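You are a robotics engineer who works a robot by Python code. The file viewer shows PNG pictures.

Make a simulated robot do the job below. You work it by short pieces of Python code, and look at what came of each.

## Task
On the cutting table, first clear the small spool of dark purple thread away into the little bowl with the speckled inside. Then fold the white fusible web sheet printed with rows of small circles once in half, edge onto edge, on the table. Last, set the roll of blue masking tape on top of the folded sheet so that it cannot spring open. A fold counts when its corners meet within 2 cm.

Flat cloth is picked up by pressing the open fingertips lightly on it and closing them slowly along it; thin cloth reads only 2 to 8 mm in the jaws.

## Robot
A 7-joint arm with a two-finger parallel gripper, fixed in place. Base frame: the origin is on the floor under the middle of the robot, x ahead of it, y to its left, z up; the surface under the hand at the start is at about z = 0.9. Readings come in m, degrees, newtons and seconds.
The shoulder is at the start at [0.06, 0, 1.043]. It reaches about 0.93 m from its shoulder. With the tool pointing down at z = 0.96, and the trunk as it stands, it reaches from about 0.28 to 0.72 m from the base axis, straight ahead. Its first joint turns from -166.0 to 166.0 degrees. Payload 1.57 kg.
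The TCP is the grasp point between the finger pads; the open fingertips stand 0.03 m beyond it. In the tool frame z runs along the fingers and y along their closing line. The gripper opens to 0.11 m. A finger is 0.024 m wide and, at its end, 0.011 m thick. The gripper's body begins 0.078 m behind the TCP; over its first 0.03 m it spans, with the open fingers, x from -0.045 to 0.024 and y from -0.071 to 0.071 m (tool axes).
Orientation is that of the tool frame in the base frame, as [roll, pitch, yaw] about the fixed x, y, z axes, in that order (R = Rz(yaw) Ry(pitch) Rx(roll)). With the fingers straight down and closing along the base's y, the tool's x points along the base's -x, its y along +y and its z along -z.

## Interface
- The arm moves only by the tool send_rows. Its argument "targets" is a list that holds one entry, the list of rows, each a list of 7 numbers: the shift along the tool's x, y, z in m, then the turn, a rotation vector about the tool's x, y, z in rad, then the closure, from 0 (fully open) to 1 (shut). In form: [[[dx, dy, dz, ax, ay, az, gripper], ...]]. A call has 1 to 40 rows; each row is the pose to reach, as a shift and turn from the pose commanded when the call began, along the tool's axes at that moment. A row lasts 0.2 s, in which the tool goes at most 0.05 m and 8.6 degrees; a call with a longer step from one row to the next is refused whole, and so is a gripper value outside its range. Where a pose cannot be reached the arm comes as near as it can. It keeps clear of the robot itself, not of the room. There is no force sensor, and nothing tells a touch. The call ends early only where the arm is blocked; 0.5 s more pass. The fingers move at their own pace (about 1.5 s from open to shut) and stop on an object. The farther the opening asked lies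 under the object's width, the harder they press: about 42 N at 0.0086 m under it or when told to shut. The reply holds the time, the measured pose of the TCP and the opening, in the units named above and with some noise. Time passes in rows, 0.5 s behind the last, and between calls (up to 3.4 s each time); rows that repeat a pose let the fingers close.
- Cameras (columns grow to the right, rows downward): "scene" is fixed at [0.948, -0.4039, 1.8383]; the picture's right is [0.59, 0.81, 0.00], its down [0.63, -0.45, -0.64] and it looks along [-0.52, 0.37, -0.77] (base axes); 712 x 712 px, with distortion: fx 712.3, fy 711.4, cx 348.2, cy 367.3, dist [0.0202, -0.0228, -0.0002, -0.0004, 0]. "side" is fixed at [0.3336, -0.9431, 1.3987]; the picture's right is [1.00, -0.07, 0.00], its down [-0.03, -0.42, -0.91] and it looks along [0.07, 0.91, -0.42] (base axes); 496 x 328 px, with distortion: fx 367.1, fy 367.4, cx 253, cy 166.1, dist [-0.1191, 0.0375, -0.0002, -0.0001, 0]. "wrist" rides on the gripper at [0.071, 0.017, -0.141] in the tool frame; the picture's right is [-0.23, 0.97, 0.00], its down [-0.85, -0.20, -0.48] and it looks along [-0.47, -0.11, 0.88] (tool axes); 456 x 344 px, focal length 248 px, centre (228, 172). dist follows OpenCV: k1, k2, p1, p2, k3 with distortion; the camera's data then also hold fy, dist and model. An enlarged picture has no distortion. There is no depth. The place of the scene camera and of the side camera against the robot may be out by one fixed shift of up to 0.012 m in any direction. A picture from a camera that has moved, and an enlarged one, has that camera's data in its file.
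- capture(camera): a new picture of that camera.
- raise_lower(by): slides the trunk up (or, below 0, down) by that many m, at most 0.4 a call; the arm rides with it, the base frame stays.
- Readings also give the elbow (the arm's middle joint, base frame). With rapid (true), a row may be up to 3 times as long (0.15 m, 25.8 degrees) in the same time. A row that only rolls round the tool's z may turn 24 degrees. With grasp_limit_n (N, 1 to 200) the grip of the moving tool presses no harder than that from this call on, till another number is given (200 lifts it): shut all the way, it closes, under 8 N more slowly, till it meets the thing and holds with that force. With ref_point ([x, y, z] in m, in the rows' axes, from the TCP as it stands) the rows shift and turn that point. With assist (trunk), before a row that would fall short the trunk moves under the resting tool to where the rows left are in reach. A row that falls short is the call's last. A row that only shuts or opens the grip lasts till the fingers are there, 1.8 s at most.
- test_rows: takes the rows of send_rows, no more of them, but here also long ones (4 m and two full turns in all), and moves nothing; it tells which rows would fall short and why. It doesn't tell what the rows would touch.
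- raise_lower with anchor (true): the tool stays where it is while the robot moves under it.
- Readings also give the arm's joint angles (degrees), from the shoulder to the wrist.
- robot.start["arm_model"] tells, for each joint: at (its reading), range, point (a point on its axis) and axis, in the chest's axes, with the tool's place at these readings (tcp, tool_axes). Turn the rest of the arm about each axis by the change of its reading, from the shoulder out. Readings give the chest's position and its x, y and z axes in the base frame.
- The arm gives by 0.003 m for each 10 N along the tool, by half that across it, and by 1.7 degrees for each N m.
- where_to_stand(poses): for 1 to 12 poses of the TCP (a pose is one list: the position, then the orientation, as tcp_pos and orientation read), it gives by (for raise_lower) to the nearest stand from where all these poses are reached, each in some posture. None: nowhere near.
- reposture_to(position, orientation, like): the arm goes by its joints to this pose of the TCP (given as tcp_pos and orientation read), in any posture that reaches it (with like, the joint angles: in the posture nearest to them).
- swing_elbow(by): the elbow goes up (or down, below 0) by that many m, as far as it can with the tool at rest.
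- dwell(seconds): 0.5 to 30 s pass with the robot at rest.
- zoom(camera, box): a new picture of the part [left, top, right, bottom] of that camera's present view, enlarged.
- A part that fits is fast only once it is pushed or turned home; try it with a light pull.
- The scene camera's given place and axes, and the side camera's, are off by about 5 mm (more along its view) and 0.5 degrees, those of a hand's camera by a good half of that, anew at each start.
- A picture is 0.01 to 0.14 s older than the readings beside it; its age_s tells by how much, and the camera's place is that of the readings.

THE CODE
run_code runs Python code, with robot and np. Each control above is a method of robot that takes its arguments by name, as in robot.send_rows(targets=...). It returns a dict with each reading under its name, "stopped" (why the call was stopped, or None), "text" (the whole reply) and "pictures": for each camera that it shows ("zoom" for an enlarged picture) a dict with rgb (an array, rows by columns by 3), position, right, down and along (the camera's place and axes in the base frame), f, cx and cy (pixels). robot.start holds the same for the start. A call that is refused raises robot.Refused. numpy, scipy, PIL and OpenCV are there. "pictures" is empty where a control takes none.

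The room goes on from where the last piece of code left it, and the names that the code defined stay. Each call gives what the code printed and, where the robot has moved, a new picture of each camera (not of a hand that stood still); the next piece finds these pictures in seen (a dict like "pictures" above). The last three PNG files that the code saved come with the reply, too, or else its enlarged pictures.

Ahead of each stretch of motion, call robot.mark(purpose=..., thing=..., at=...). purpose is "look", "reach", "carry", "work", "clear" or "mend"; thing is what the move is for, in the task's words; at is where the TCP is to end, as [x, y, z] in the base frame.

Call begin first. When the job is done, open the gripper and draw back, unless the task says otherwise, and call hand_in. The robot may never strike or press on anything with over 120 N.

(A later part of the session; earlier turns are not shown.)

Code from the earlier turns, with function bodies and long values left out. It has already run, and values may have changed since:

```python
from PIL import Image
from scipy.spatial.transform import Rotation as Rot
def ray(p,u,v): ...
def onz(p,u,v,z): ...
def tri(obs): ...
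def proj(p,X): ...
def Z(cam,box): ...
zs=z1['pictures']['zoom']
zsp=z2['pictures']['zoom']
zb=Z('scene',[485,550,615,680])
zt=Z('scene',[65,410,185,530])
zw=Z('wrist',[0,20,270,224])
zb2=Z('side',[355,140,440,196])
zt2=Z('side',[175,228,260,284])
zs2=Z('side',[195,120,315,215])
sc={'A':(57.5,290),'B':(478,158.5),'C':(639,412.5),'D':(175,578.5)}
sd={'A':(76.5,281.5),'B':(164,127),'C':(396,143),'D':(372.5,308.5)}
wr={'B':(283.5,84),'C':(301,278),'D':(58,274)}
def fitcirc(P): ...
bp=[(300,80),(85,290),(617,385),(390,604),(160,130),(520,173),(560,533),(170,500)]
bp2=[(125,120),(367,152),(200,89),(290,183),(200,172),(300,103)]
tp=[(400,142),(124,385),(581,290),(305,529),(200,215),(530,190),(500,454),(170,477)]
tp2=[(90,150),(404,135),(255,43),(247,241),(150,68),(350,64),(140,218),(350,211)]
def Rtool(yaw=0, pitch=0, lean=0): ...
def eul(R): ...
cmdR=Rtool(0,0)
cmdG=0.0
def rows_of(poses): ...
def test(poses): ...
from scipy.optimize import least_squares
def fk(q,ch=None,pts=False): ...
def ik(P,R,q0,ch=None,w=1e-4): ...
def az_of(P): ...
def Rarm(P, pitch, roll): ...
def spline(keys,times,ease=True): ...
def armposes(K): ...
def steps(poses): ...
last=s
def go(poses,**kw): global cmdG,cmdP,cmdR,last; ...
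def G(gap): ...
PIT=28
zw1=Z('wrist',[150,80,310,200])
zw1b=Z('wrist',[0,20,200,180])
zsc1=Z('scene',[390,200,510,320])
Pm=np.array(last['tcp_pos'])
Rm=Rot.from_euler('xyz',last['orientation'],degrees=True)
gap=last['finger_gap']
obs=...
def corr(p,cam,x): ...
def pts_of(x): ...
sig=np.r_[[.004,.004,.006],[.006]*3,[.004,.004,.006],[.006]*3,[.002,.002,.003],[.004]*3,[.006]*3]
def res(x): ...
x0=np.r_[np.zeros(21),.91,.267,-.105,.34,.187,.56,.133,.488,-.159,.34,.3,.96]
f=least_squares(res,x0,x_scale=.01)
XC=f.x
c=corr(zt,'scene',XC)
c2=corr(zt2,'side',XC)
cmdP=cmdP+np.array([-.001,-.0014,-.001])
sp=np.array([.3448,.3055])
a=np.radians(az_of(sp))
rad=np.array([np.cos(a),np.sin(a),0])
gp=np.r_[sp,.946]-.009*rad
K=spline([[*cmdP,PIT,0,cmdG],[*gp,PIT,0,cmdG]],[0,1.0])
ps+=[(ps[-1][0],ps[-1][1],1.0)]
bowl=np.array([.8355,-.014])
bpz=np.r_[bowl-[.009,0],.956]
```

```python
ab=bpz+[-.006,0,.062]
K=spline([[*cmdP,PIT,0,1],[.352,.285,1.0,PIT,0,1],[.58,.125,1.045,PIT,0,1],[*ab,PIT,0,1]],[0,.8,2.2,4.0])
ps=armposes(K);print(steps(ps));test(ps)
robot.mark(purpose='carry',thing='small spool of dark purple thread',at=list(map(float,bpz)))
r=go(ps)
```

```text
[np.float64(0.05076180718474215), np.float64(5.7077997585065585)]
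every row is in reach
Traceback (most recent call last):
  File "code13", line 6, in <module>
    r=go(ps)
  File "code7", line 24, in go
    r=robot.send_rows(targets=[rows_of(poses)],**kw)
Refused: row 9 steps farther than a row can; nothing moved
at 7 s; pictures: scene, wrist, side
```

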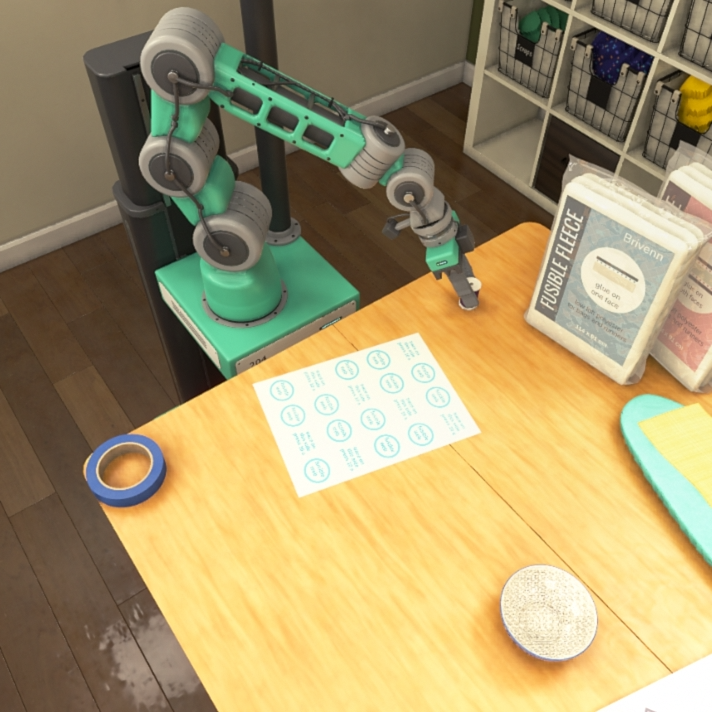

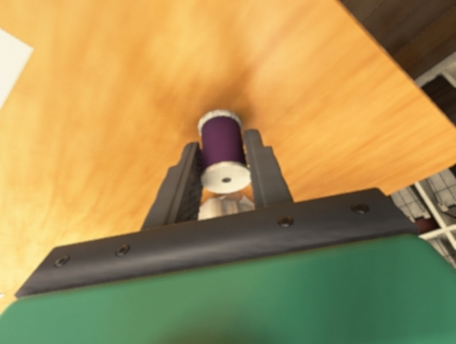

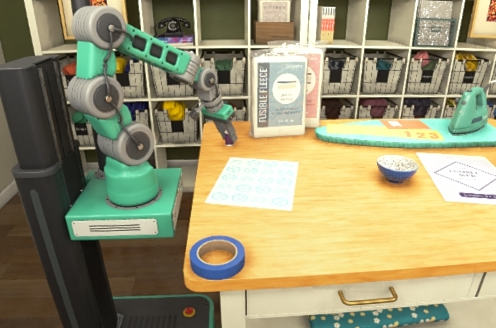

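```python
K=spline([[*cmdP,PIT,0,1],[.352,.285,1.0,PIT,0,1],[.58,.125,1.045,PIT,0,1],[*ab,PIT,0,1]],[0,.8,2.4,4.2])
ps=armposes(K);print(steps(ps))
robot.mark(purpose='carry',thing='small spool of dark purple thread',at=list(map(float,bpz)))
r=go(ps)
zw2=Z('wrist',[110,20,350,200]);zsd2=Z('side',[345,115,450,195])
```

```text
[np.float64(0.04386232753837429), np.float64(4.897812821347496)]
stopped None t 12.1 tcp [0.8197, -0.0124, 1.0192] err mm [-0.8  1.6  1.2] rot err [0.     0.     0.0019] gap 0.0001 q [0.9, 54.8, 0.3, 33.6, 0.2, 63.4, 0.0]
at 12 s; pictures: scene, wrist, side, 036_zoom.png, 037_zoom.png
```

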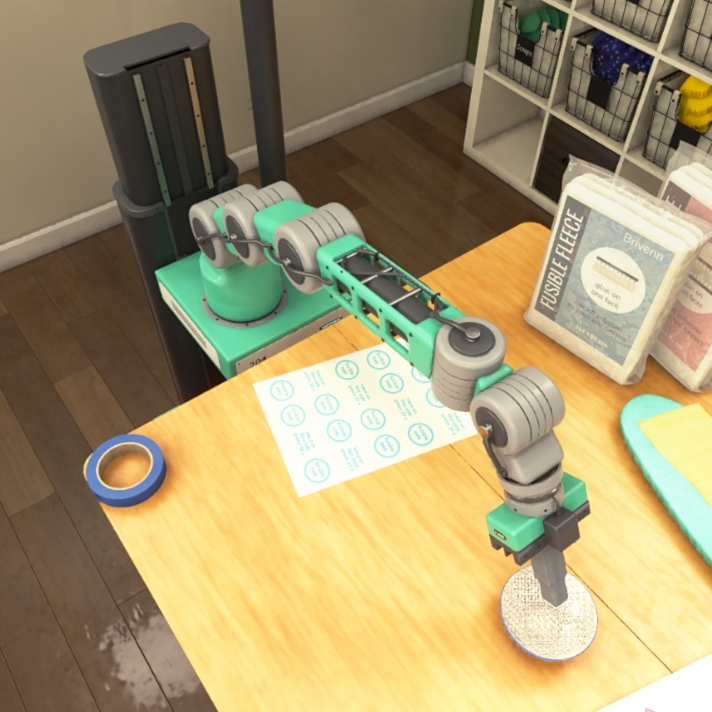

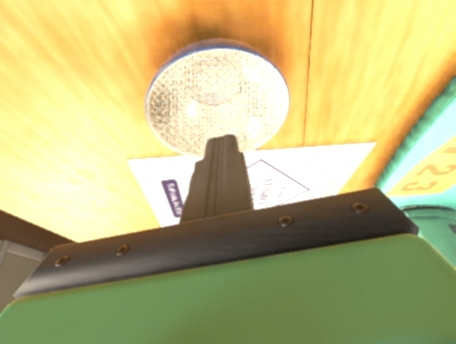

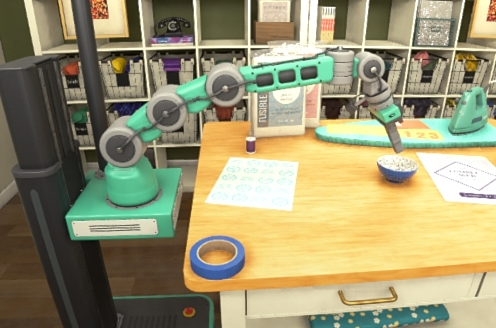

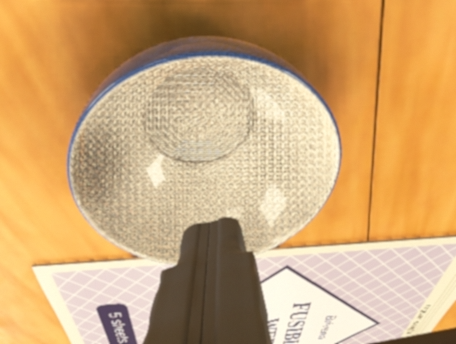

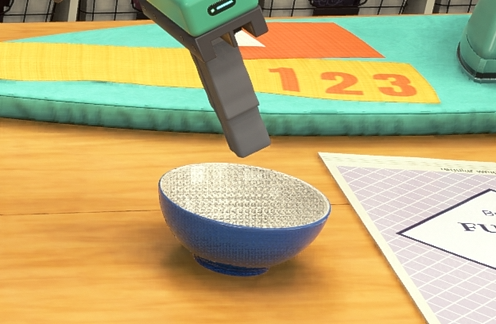

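```python
import os
print(sorted(os.listdir('.')))
zsd3=Z('side',[215,120,300,176]);zsc3=Z('scene',[400,280,540,420])
```

```text
['.link', '.mark', '.new', '.shown', 'now.json', 'pics', 'printed.txt']
at 12 s; pictures: 039_zoom.png, 040_zoom.png
```

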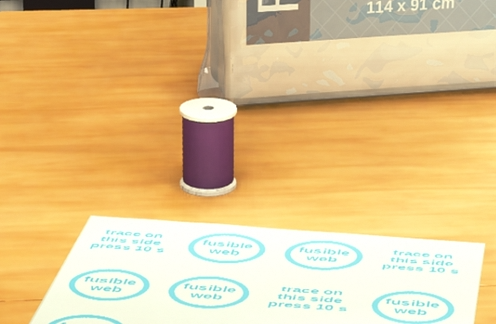

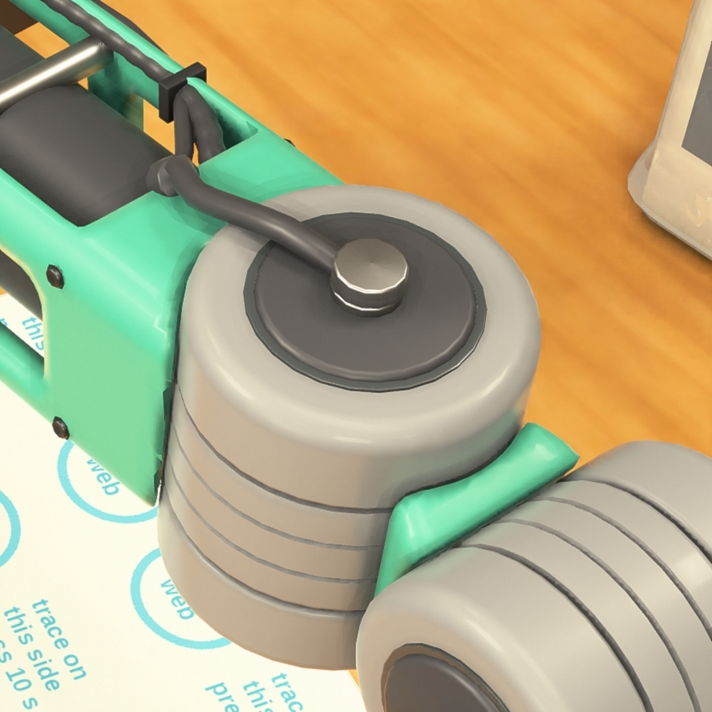

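```python
print(sorted(os.listdir('pics')))
c=corr(zsd3,'side',XC)
print('spool now',onz(c,208.5,108,.9496),onz(c,208.5,186,.902))
```

```text
['000_scene.json', '000_scene.png', '000_side.json', '000_side.png', '000_wrist.json', '000_wrist.png', '001_scene.json', '001_scene.png', '001_side.json', '001_side.png', '001_wrist.json', '001_wrist.png', '002_zoom.json', '002_zoom.png', '003_zoom.json', '003_zoom.png', '004_zoom.json', '004_zoom.png', '005_zoom.json', '005_zoom.png', '006_zoom.json', '006_zoom.png', '007_zoom.json', '007_zoom.png', '008_zoom.json', '008_zoom.png', '009_zoom.json', '009_zoom.png', '010_zoom.json', '010_zoom.png', '014_scene.json', '014_scene.png', '014_side.json', '014_side.png', '014_wrist.json', '014_wrist.png', '019_scene.json', '019_scene.png', '019_side.json', '019_side.png', '019_wrist.json', '019_wrist.png', '023_scene.json', '023_scene.png', '023_side.json', '023_side.png', '023_wrist.json', '023_wrist.png', '025_scene.json', '025_scene.png', '025_side.json', '025_side.png', '025_wrist.json', '025_wrist.png', '026_zoom.json', '026_zoom.png', '027_zoom.json', '027_zoom.png', '028_zoom.json', '028_zoom.png', '031_scene.json', '031_scene.png', '031_side.json', '031_side.png', '031_wrist.json', '031_wrist.png', '034_scene.json', '034_scene.png', '034_side.json', '034_side.png', '034_wrist.json', '034_wrist.png', '036_zoom.json', '036_zoom.png', '037_zoom.json', '037_zoom.png', '038_scene.json', '038_scene.png', '038_side.json', '038_side.png', '038_wrist.json', '038_wrist.png', '039_zoom.json', '039_zoom.png', '040_zoom.json', '040_zoom.png']
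spool now [0.4173 0.2284 0.9496] [0.4168 0.2224 0.902 ]
at 12 s; pictures: none, as the robot has not moved
```

```python
a=Image.open('pics/031_wrist.png').crop((165,95,295,225)).resize((780,780),Image.BICUBIC)
b=Image.open('pics/031_scene.png').crop((435,250,505,320)).resize((780,780),Image.BICUBIC)
d=Image.open('pics/031_side.png').crop((205,110,250,155)).resize((780,780),Image.BICUBIC)
a.save('g1.png');b.save('g2.png');d.save('g3.png')
Pg=np.array([0.3395,0.3004,0.946]);Rg=Rarm(Pg,28,0)
R0m=Rot.from_euler('xyz',last['orientation'],degrees=True);P0m=np.array(last['tcp_pos']);Wn=seen['wrist']
def wristcam(P,R,ref=Wn):
    D=R*R0m.inv();q={k:v for k,v in ref.items() if k!='rgb'}
    q['position']=P+D.apply(ref['position']-P0m)
    for k in('right','down','along'):q[k]=D.apply(ref[k])
    return q
wg=corr(wristcam(Pg,Rg),'wrist',XC)
X=onz(wg,226.5,180,.9496);print(X,Rg.inv().apply(X-Pg))
```

```text
[0.3461 0.3071 0.9496] [-0.01   -0.0002  0.0012]
at 12 s; pictures: g1.png, g2.png, g3.png
```

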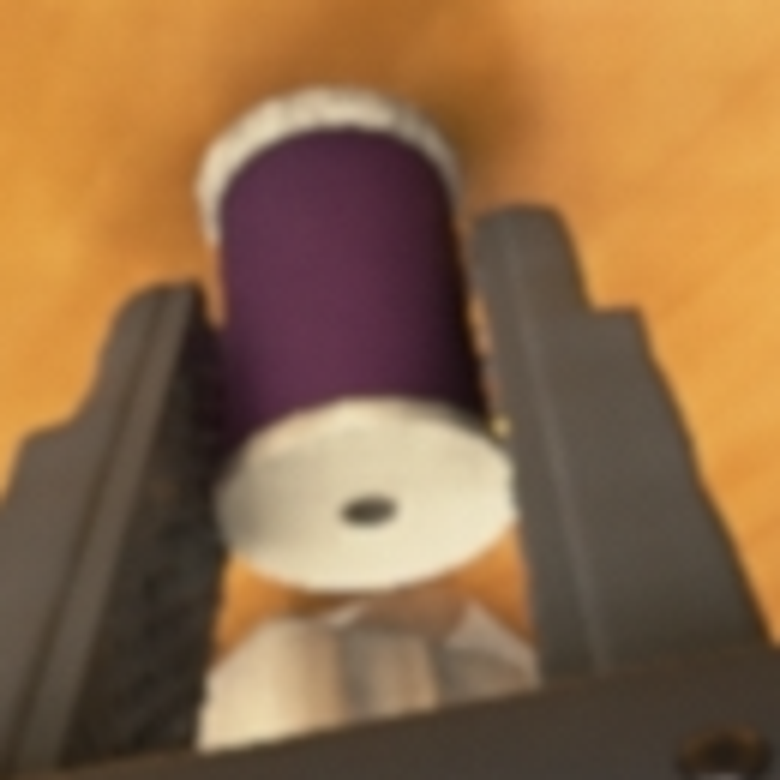

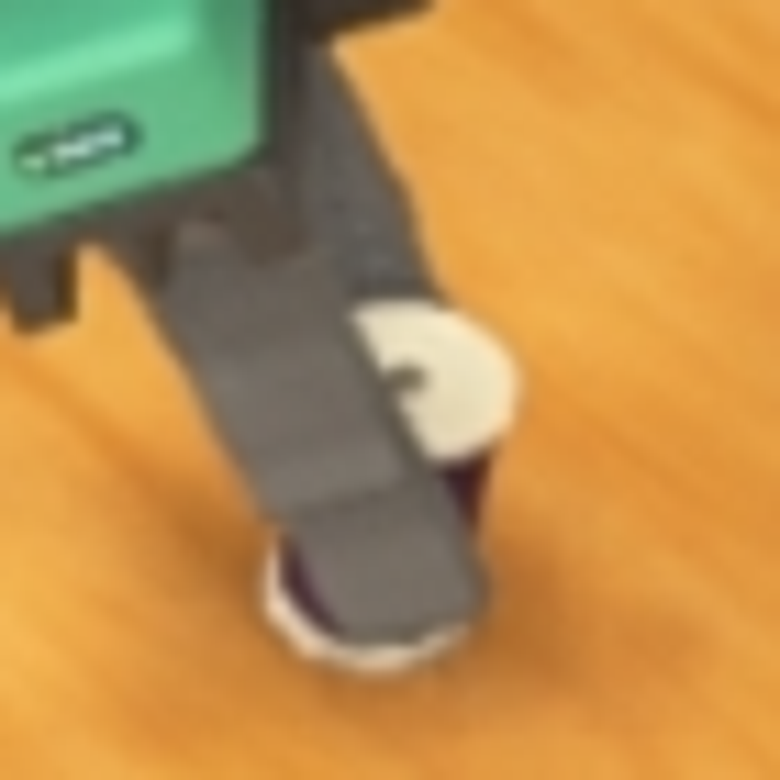

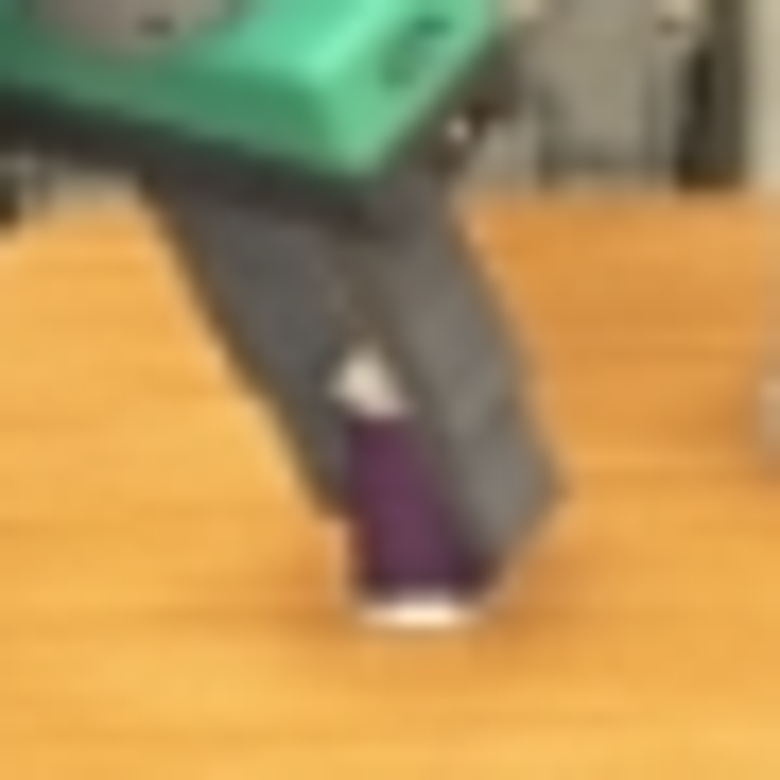

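```python
print(set(K[:,5]))
sp=np.array([.417,.225]);a=np.radians(az_of(sp));rad=np.array([np.cos(a),np.sin(a),0])
PG=24
gp=np.r_[sp,.943]-.002*rad
pre=gp-.068*Rarm(gp,PG,0).apply([0,0,1])
K=spline([[*cmdP,PIT,0,1],[.6,.1,1.04,26,0,G(.065)],[*pre,PG,0,G(.065)]],[0,1.6,3.2])
ps=armposes(K);print(steps(ps),pre)
robot.mark(purpose='mend',thing='small spool of dark purple thread',at=list(map(float,gp)))
r=go(ps,grasp_limit_n=35)
zw3=Z('wrist',[150,60,310,180]);zsc3=Z('scene',[420,280,540,400])
```

```text
{np.float64(1.0)}
[np.float64(0.04131997211345316), np.float64(3.584859754256794)] [0.3919 0.2092 1.0051]
stopped None t 15.7 tcp [0.3932, 0.2099, 1.0053] err mm [1.2684 0.7486 0.1789] rot err [-0.2548 -0.2802  0.0354] gap 0.0649 q [-32.6, -29.5, 21.5, 120.6, 0.5, 43.3, -0.3]
at 16 s; pictures: scene, wrist, side, 042_zoom.png, 043_zoom.png
```

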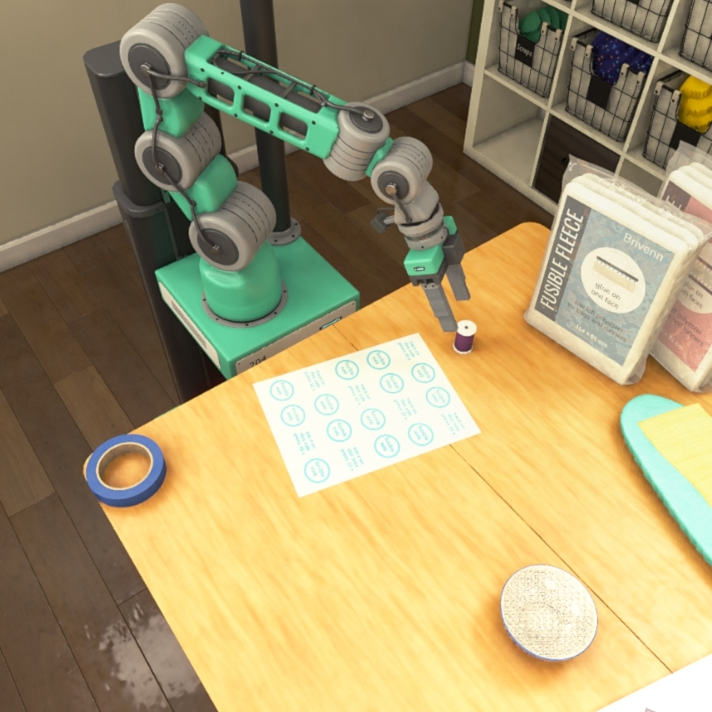

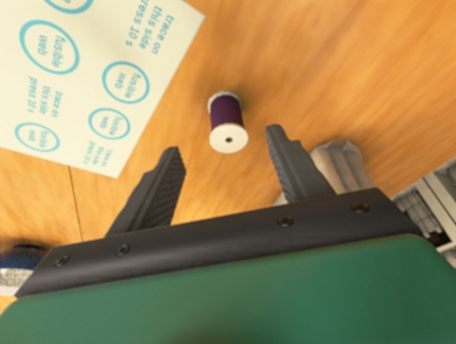

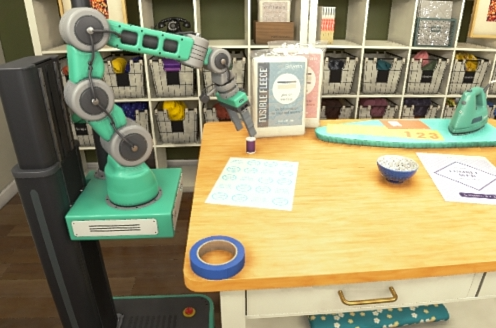

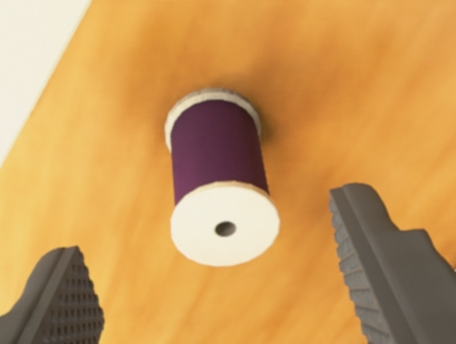

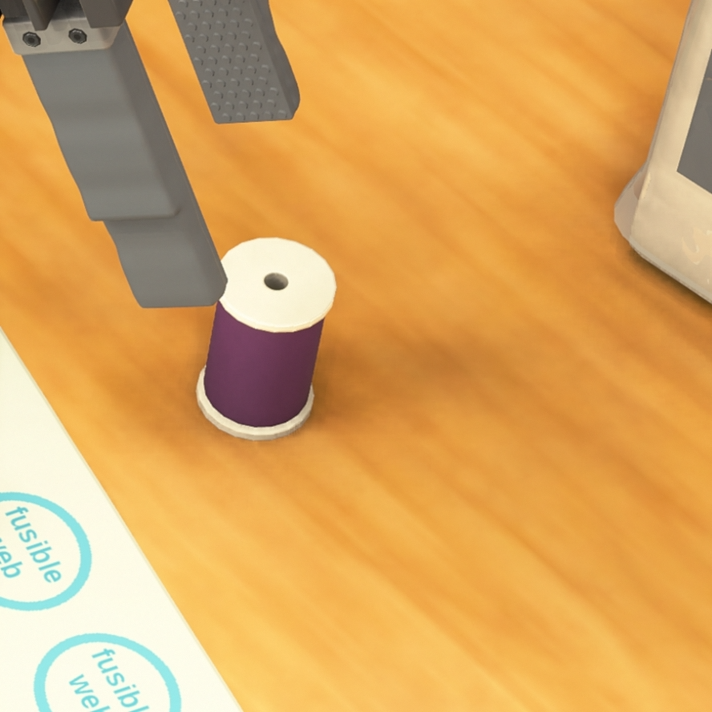

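```python
cw=corr(zw3,'wrist',XC);cs=corr(zsc3,'scene',XC)
X,e=tri([(cw,225.5,228.5),(cs,276,281)]);print(X,e,onz(cw,225.5,228.5,.9496),onz(cs,276,281,.9496))
cmdP=cmdP+np.array([.0005,.001,.0003])
sp=(onz(cw,225.5,228.5,.9496)+onz(cs,276,281,.9496))[:2]/2
gp=np.r_[sp,.9425]
K=spline([[*cmdP,PG,0,cmdG],[*gp,PG,0,cmdG]],[0,1.0])
ps=armposes(K);ps+=[(ps[-1][0],ps[-1][1],1.0)]
print(steps(ps),gp)
robot.mark(purpose='mend',thing='small spool of dark purple thread',at=list(map(float,gp)))
r=go(ps)
zw4=Z('wrist',[150,90,310,210])
cw=corr(zw4,'wrist',XC)
```

```text
[0.4173 0.2277 0.9504] [0.0, 0.0] [0.418  0.228  0.9496] [0.4168 0.2282 0.9496]
[np.float64(0.020733075000008972), np.float64(0.1114489506226871)] [0.4174 0.2281 0.9425]
stopped None t 18.3 tcp [0.4177, 0.2283, 0.9411] err mm [ 0.2996  0.1574 -1.4   ] rot err [-0.1773 -0.2316 -0.3536] gap 0.0336 q [-32.9, -21.1, 26.7, 117.8, 0.5, 32.5, 0.1]
at 18 s; pictures: scene, wrist, side, 046_zoom.png
```

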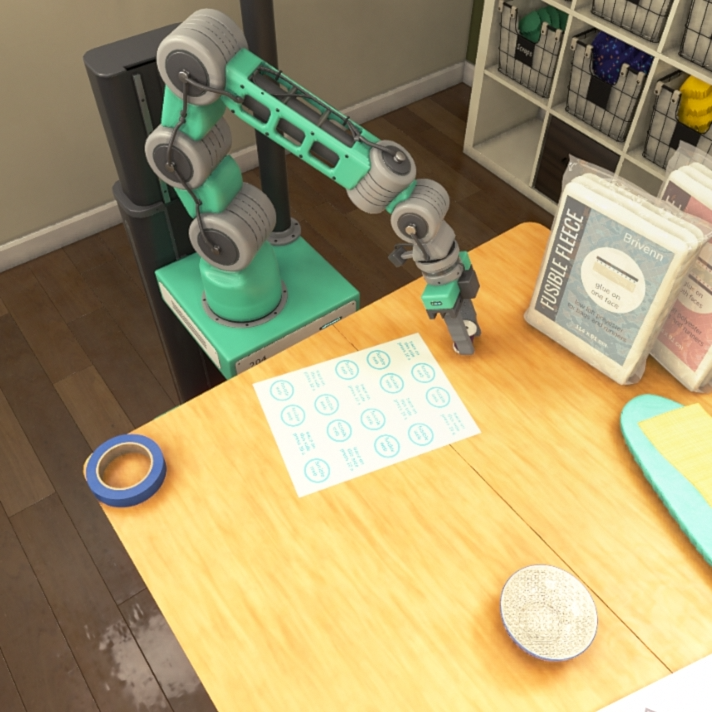

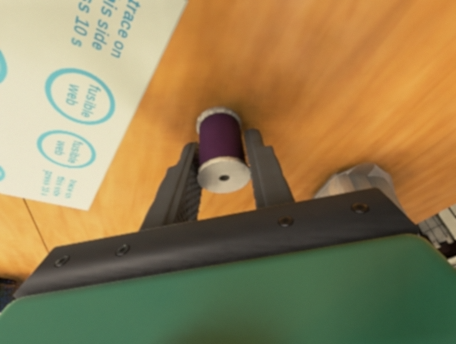

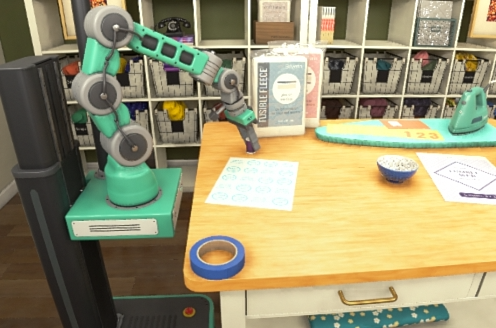

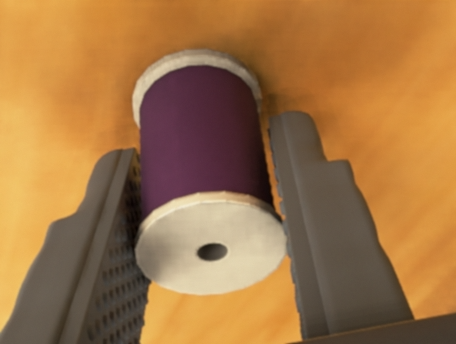

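```python
Rm=Rot.from_euler('xyz',last['orientation'],degrees=True);X=onz(cw,212,251.5,.9496);print('top in tool',Rm.inv().apply(X-np.array(last['tcp_pos'])))
bowl=np.array([.8355,-.0135]);bpz=np.r_[bowl-[.001,0],.953]
ab=bpz+[-.006,0,.06]
robot.mark(purpose='carry',thing='small spool of dark purple thread',at=list(map(float,bpz)))
K=spline([[*cmdP,PG,0,1],[.424,.222,.975,PG,0,1]],[0,.8])
r=go(armposes(K))
if r['finger_gap']>.03:
    K=spline([[*cmdP,PG,0,1],[.62,.105,1.018,26,0,1],[*ab,28,0,1]],[0,1.8,3.6])
    ps=armposes(K);print(steps(ps));t=test(ps+armposes(spline([[*ab,28,0,1],[*bpz,28,0,1]],[0,1])))
    if 'every row' in t['text']:
        r=go(ps)
        zw5=Z('wrist',[110,20,350,200]);zsd5=Z('side',[345,115,450,195])
```

```text
top in tool [-0.0028 -0.0014 -0.0081]
stopped None t 19.4 tcp [0.4238, 0.2223, 0.9754] err mm [-0.2  0.3  0.4] rot err [-0.1035 -0.1807 -0.0404] gap 0.0329 q [-31.6, -22.3, 24.2, 116.2, 0.3, 37.8, -0.1]
[np.float64(0.035274578296906604), np.float64(3.0708894440364665)]
every row is in reach
stopped None t 23.5 tcp [0.8281, -0.0128, 1.0137] err mm [-0.4  0.7  0.7] rot err [-0.1778 -0.0976  0.2602] gap 0.0329 q [1.0, 58.6, -0.5, 28.9, 0.1, 64.9, -0.4]
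at 23 s; pictures: scene, wrist, side, 051_zoom.png, 052_zoom.png
```

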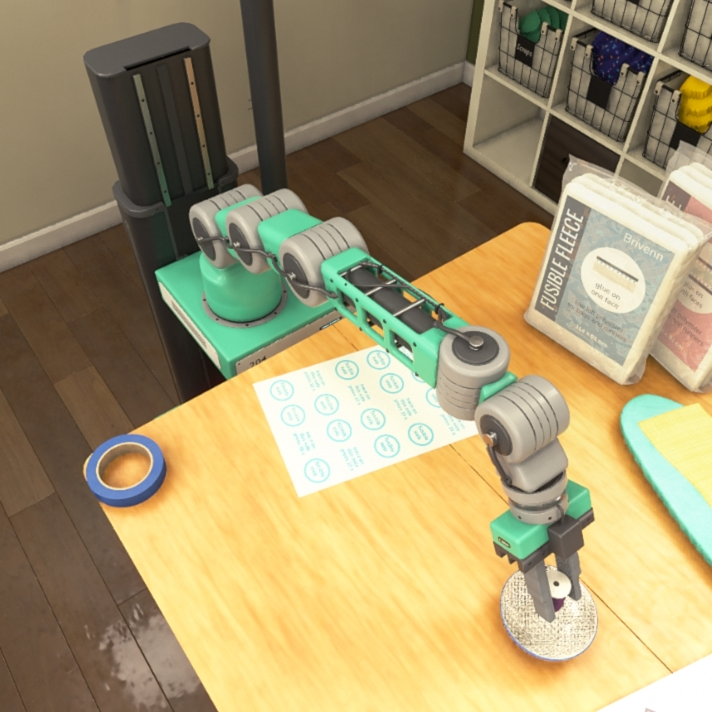

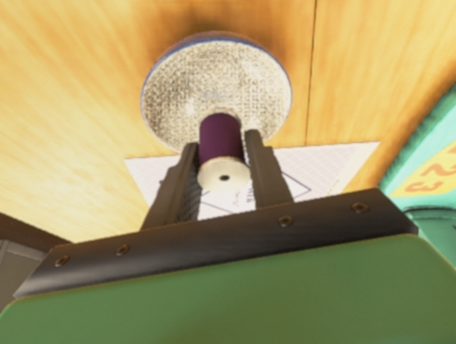

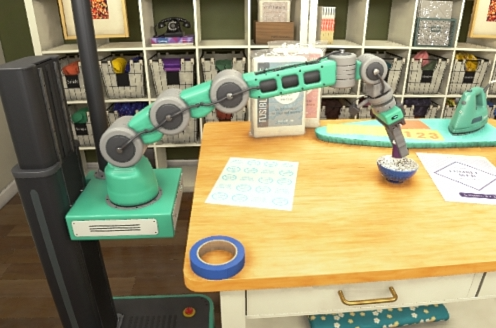

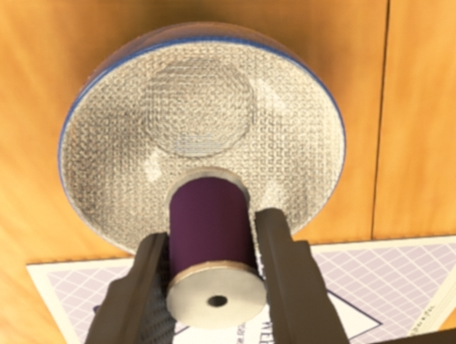

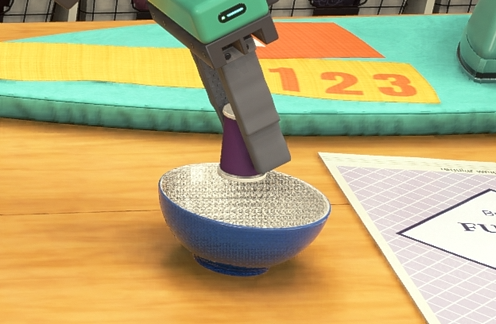

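```python
cw=corr(zw5,'wrist',XC)
for z in (.95,.954,.958): print(z,fitcirc([onz(cw,*q,z) for q in [(58,160),(345,145),(200,38),(95,88),(300,70),(310,220),(90,225)]]))
for z in (.905,.91,.915): print(z,fitcirc([onz(cw,*q,z) for q in [(141,105),(254,102),(196,57),(196,157),(160,143),(238,140)]]), fitcirc([onz(corr(zb,'scene',XC),*q,z) for q in [(285,287),(193,385),(426,420),(335,520),(380,325),(235,475)]]))
c=corr(zsd5,'side',XC)
o,d=ray(c,243,172);t=(-.0128-o[1])/d[1];print('spool bottom',o+t*d)
```

```text
0.95 (array([ 0.8374, -0.0139]), np.float64(0.06026905764446691), np.float64(0.0006895804440666569))
0.954 (array([ 0.8337, -0.0134]), np.float64(0.058718515445716525), np.float64(0.0006718396062346666))
0.958 (array([ 0.8301, -0.0128]), np.float64(0.05716797324696846), np.float64(0.0006540987684026609))
0.905 (array([ 0.8353, -0.0132]), np.float64(0.027242951287702696), np.float64(0.0003427531578022615)) (array([ 0.8355, -0.0121]), np.float64(0.02728794900425626), np.float64(0.0002932402006399081))
0.91 (array([ 0.8318, -0.0127]), np.float64(0.026563503643408665), np.float64(0.00033420478787063283)) (array([ 0.8361, -0.0142]), np.float64(0.02714122400223505), np.float64(0.00029166347279491645))
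0.915 (array([ 0.8283, -0.0122]), np.float64(0.02588405599915154), np.float64(0.0003256564179389836)) (array([ 0.8368, -0.0164]), np.float64(0.026994499000243206), np.float64(0.0002900867449500158))
spool bottom [ 0.8324 -0.0128  0.9715]
at 23 s; pictures: none, as the robot has not moved
```

```python
bpz=np.array([.8325,-.0135,.9495])
K=spline([[*cmdP,28,0,1],[*bpz,28,0,1]],[0,1.4])
ps=armposes(K)
robot.mark(purpose='carry',thing='small spool of dark purple thread',at=list(map(float,bpz)))
r=go(ps)
robot.mark(purpose='clear',thing='small spool of dark purple thread',at=list(map(float,bpz)))
r=go([(cmdP,cmdR,G(.047))])
zw6=Z('wrist',[110,40,350,220]);zsc6=Z('scene',[485,540,615,670])
```

```text
stopped None t 25.4 tcp [0.8322, -0.0132, 0.9494] err mm [-0.3  0.3 -0.1] rot err [-0.1778 -0.0976  0.2552] gap 0.0329 q [1.0, 56.7, 5.0, 34.4, 0.1, 55.8, -0.4]
stopped None t 26.1 tcp [0.8325, -0.0132, 0.9491] err mm [ 0.   0.3 -0.4] rot err [-0.1778 -0.0976  0.2552] gap 0.0468 q [1.0, 56.7, 5.0, 34.4, 0.1, 55.8, -0.4]
at 26 s; pictures: scene, wrist, side, 056_zoom.png, 057_zoom.png
```

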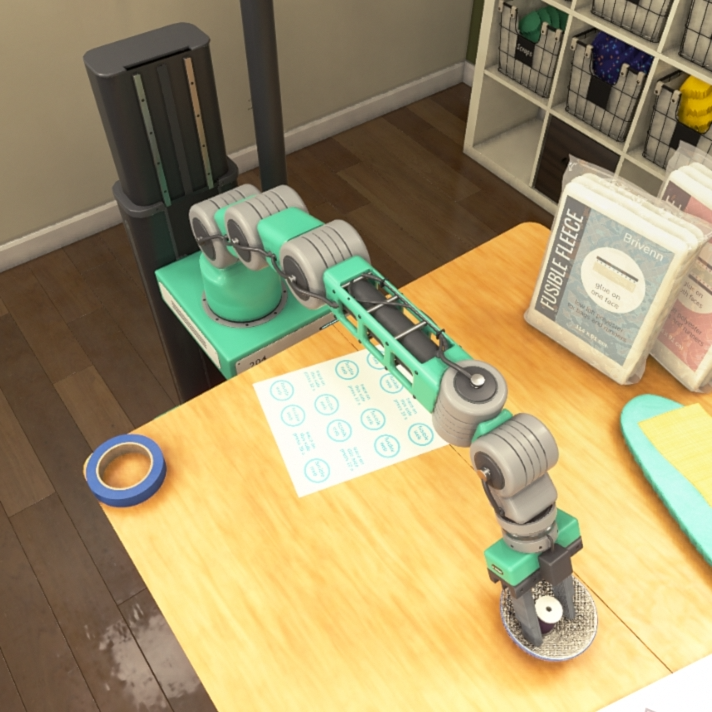

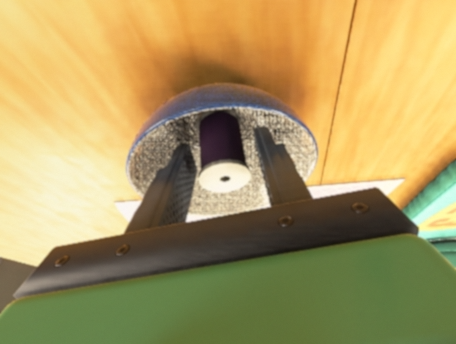

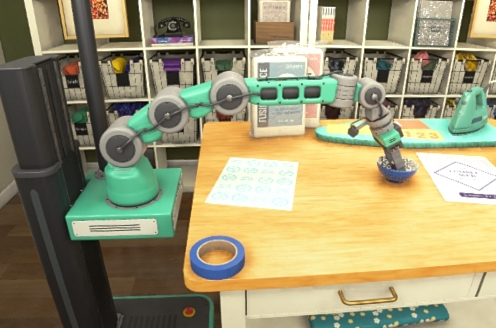

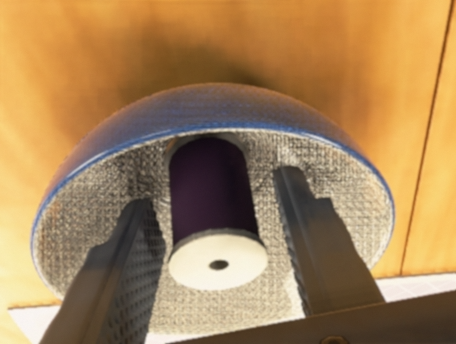

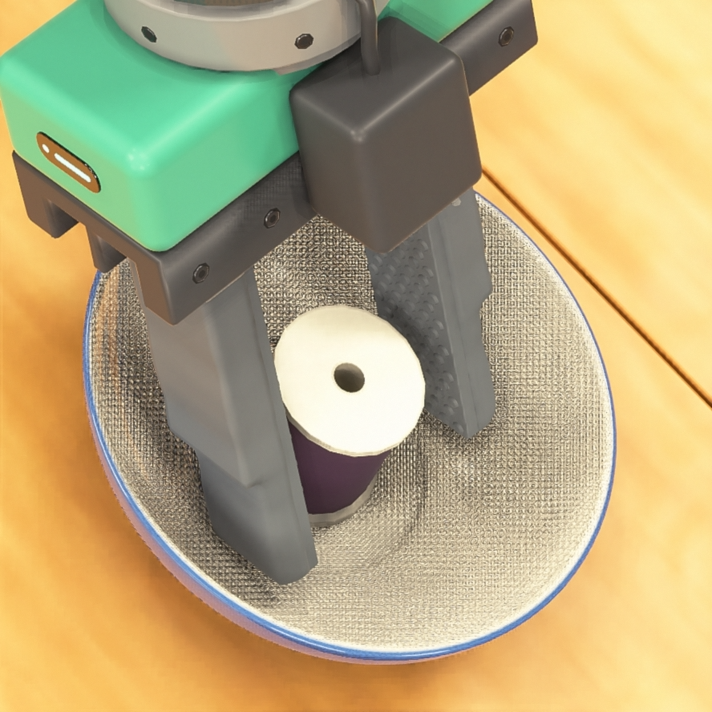

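```python
C0=pts_of(XC);A,B,C,D=[C0[k] for k in 'ABCD']
M0=(B+C)/2;M1=(A+D)/2;L=np.linalg.norm(M1-M0);U=(M1-M0)/L;V=np.array([-U[1],U[0],0])
HEAD=np.degrees(np.arctan2(V[1],V[0]));print(M0,M1,L,U,V,HEAD)
q=np.array([-18,-5,22,100,0,62,32.])
for u,h,lean in [(.035,0,0),(.05,.04,5),(.1,.08,15),(.16,.08,30),(.21,.05,40),(.24,.02,45),(.24,.02,55)]:
    R=Rtool(HEAD,0,lean);tip=M0+u*U+[0,0,h];P=tip-R.apply([0,0,.03])
    q,e1,e2=ik(P,R,q);print(u,h,lean,np.round(q,0),round(e1,4),round(e2,2))
```

```text
[0.4565 0.1596 0.9002] [ 0.3834 -0.1365  0.9002] 0.3049428954755406 [-0.2398 -0.9708  0.    ] [ 0.9708 -0.2398  0.    ] -13.871839966292551
0.035 0 0 [-18.  -5.  24. 102.   0.  59.  32.] 0.0 0.0
0.05 0.04 5 [-11. -10.  23. 104.  -9.  61.  34.] 0.0 0.0
0.1 0.08 15 [  8. -15.  20. 108. -33.  62.  36.] 0.0 0.0
0.16 0.08 30 [ 32. -10.  19. 110. -59.  57.  33.] 0.0 0.0
0.21 0.05 40 [ 46.   0.  21. 107. -69.  54.  25.] 0.0 0.0
0.24 0.02 45 [ 52.   8.  23. 104. -71.  54.  19.] 0.0 0.0
0.24 0.02 55 [ 56.  19.  20. 102. -81.  52.  21.] 0.0 0.0
at 26 s; pictures: none, as the robot has not moved
```

```python
G0=.06;E0=.005
pc=M0+U*(E0+G0/2);pc[2]=.9295
pre=pc+[0,0,.04];rl=az_of(pre)-HEAD
robot.mark(purpose='clear',thing='small spool of dark purple thread',at=[.81,-.0135,1.015])
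K=spline([[*cmdP,28,0,cmdG],[.808,-.0132,1.015,28,0,cmdG],[.62,.06,1.03,14,14,G(G0)],[*pre,0,rl,G(G0)]],[0,1.0,2.4,4.0])
ps=armposes(K);print(steps(ps));t=test(ps)
if 'every row' in t['text']:
    robot.mark(purpose='reach',thing='white fusible web sheet',at=list(map(float,pc)))
    r=go(ps)
    zw7=Z('wrist',[120,40,340,206]);zsc7=Z('scene',[370,270,520,460])
```

```text
[np.float64(0.03597052187632289), np.float64(3.015036253216511)]
every row is in reach
stopped None t 30.5 tcp [0.4478, 0.126, 0.9698] err mm [-0.2916  0.4126  0.3   ] rot err [-0.1451 -0.1702 -0.0283] gap 0.06 q [-18.2, -7.2, 22.2, 100.0, 0.4, 64.9, 31.8]
at 31 s; pictures: scene, wrist, side, 061_zoom.png, 062_zoom.png
```

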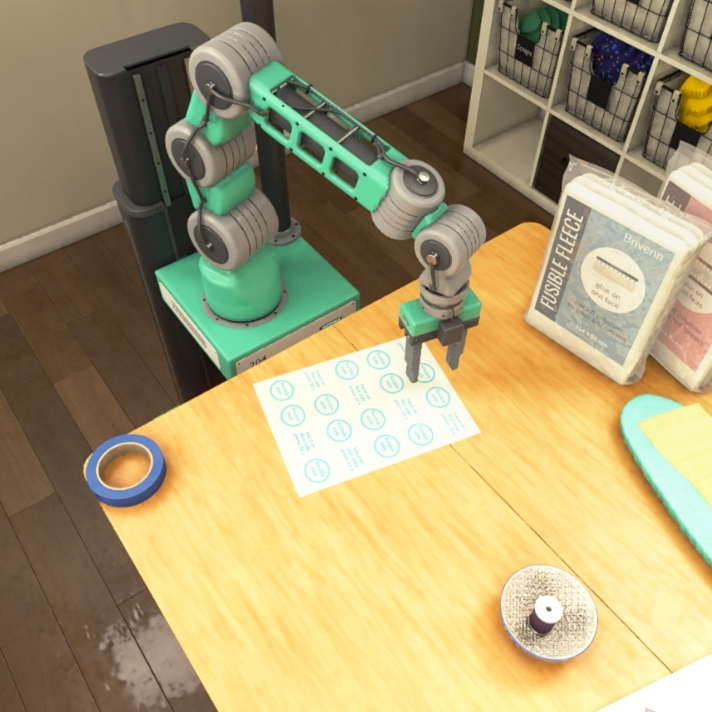

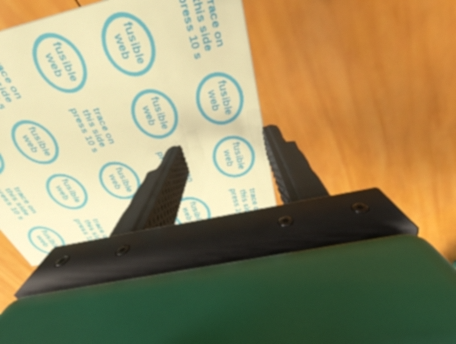

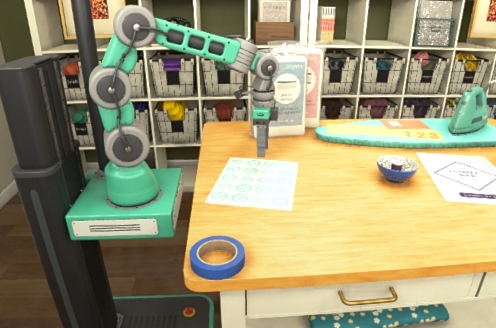

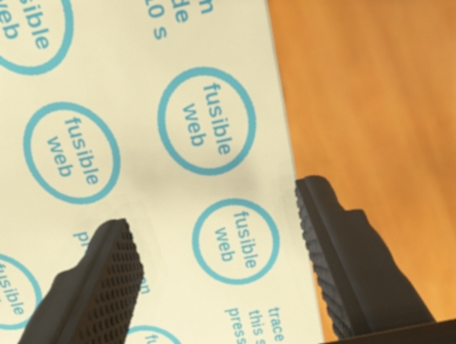

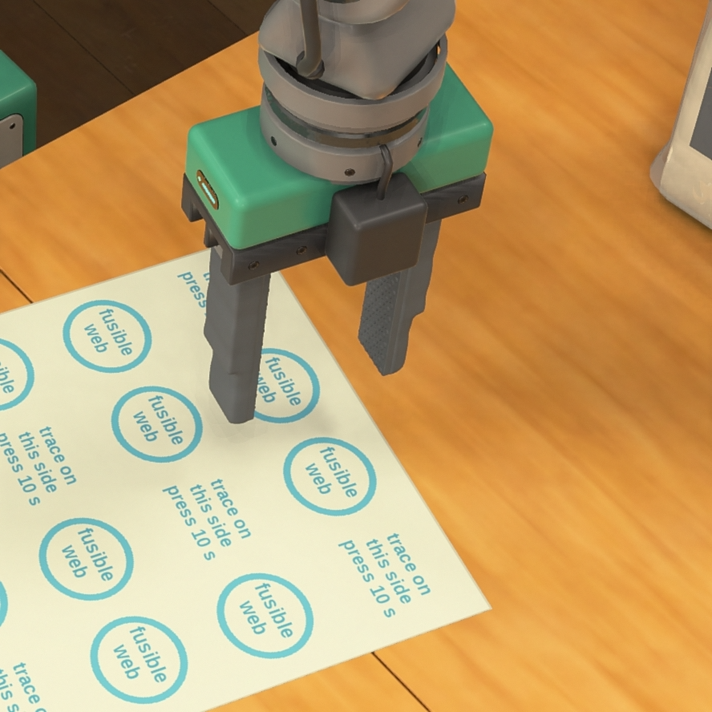

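```python
cw=corr(zw7,'wrist',XC);cs=corr(zsc7,'scene',XC)
for q_ in [(266,0),(281,88),(294,165),(322,335)]:
    X=onz(cw,*q_,.9005);print('edge u,v',(X-M0)@U,(X-M0)@V)
print(tri([(cw,235.5,241),(cs,329.5,476)]),tri([(cw,72,152.5),(cs,156.5,424)]))
Pm=np.array(last['tcp_pos']);Rm=Rot.from_euler('xyz',last['orientation'],degrees=True)
for sy in (-1,1):
    for sx in (-1,1):
        X=Pm+Rm.apply([sx*.011,sy*.03,.03]);print(sx,sy,proj(cs,X),proj(cw,X))
zz=[robot.capture(camera='side') for _ in range(3)];print([z.get('tcp_pos') for z in zz])
```

```text
edge u,v -6.604062072990904e-05 -0.06792409059999525
edge u,v -0.0001861483796453058 -0.036464712360253275
edge u,v -0.0002561278466566936 -0.004640123471790732
edge u,v -0.0001088452116238473 0.08517572124384634
(array([0.4736, 0.1229, 0.8984]), [0.0, 0.0]) (array([0.4059, 0.0795, 0.8983]), [0.0003, 0.0003])
-1 -1 [253.5255 416.0397] [145.066  270.4453]
1 -1 [231.3122 378.9743] [127.3256 218.3141]
-1 1 [378.9104 374.8153] [300.2015 238.5672]
1 1 [355.5797 338.6666] [290.5995 182.8556]
[None, None, None]
at 31 s; pictures: none, as the robot has not moved
```

```python
E0=.0065
pc=M0+U*(E0+G0/2);pc[2]=.9288
Rp=Rtool(HEAD)
K=spline([[*cmdP],[*(pc+[0,0,.006])],[*pc]],[0,.8,1.4])
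robot.mark(purpose='reach',thing='white fusible web sheet',at=list(map(float,pc)))
q_before=np.array(last['joint angles']);print(fk(q_before)[0]-cmdP)
r=go([(k,Rp,cmdG) for k in K])
print(fk(np.array(r['joint angles']))[0]-cmdP)
zw8=Z('wrist',[140,90,320,226]);zsc8=Z('scene',[385,350,485,430]);zsd8=Z('side',[230,140,300,186])
```

```text
[0.0001 0.     0.0043]
stopped None t 32.1 tcp [0.4472, 0.1238, 0.9302] err mm [-0.532  -0.3312  1.4   ] rot err [-0.048  -0.1942 -0.0282] gap 0.06 q [-17.9, -6.0, 24.8, 101.8, 0.2, 59.2, 31.6]
[ 0.0002 -0.0003  0.0063]
at 32 s; pictures: scene, wrist, side, 068_zoom.png, 069_zoom.png, 070_zoom.png
```

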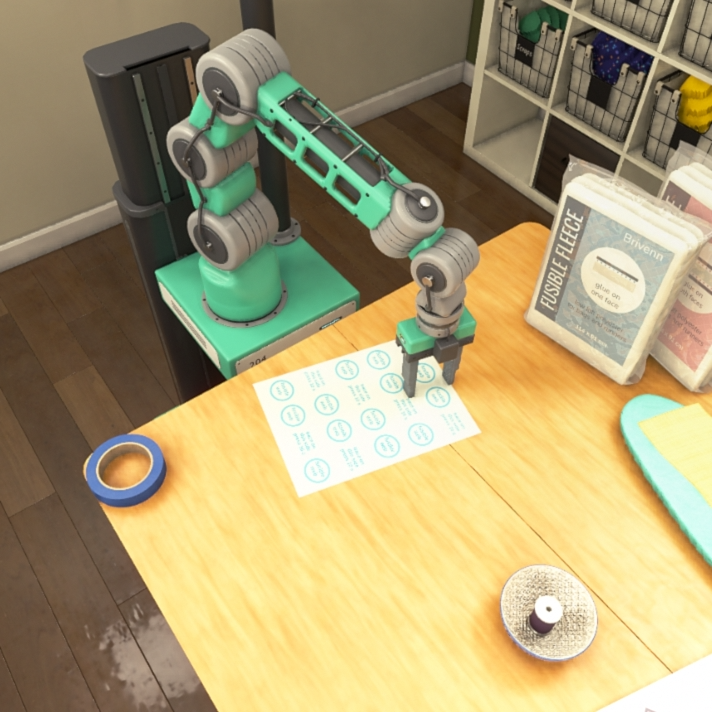

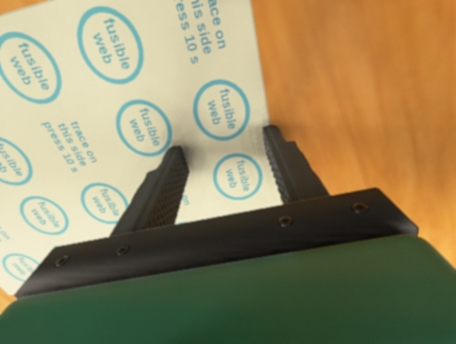

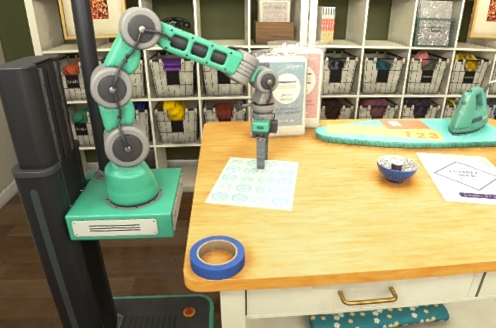

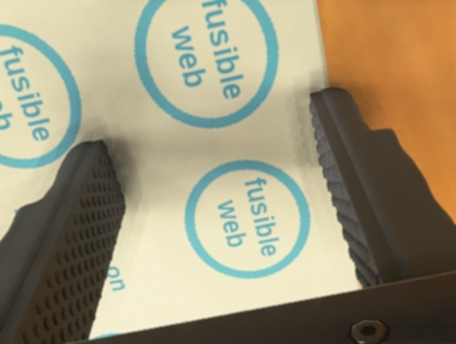

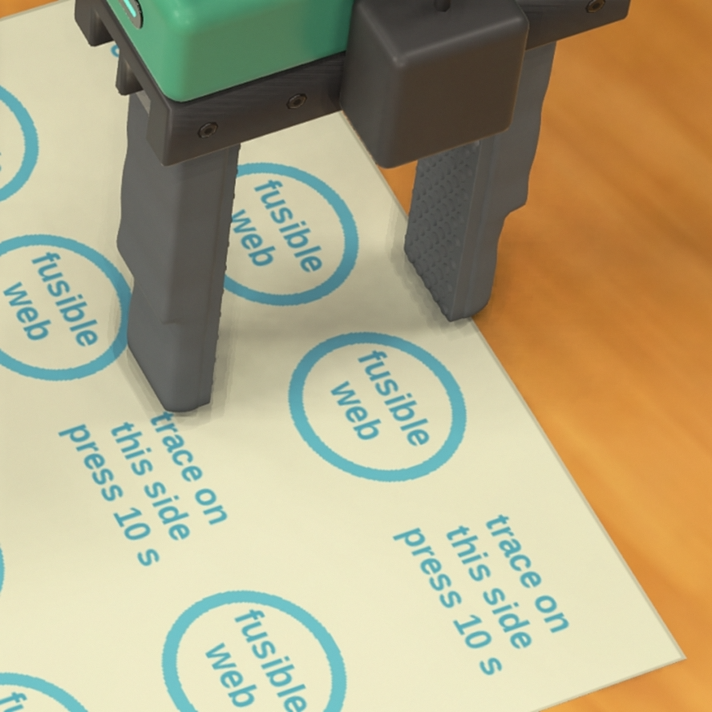

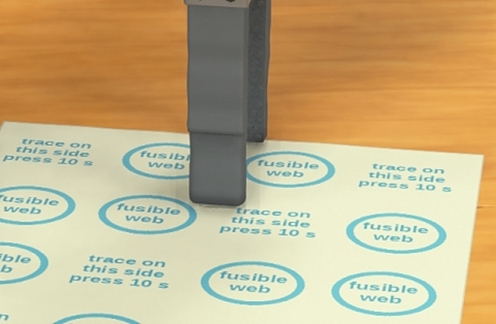

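```python
robot.mark(purpose='work',thing='white fusible web sheet',at=list(map(float,pc)))
ps=[(cmdP,cmdR,G(g)) for g in np.arange(.055,-.001,-.005)]
ps[-1]=(cmdP,cmdR,1.0)
r=go(ps,grasp_limit_n=200)
zw9=Z('wrist',[110,40,350,220]);zsc9=Z('scene',[330,310,510,490]);zsd9=Z('side',[195,135,315,215])
```

```text
stopped None t 37.3 tcp [0.4482, 0.1243, 0.9317] err mm [0.468  0.1688 2.9   ] rot err [ 0.0251 -0.3152 -0.0279] gap 0.0015 q [-17.8, -6.0, 24.8, 101.9, 0.2, 59.0, 31.5]
at 37 s; pictures: scene, wrist, side, 073_zoom.png, 074_zoom.png, 075_zoom.png
```

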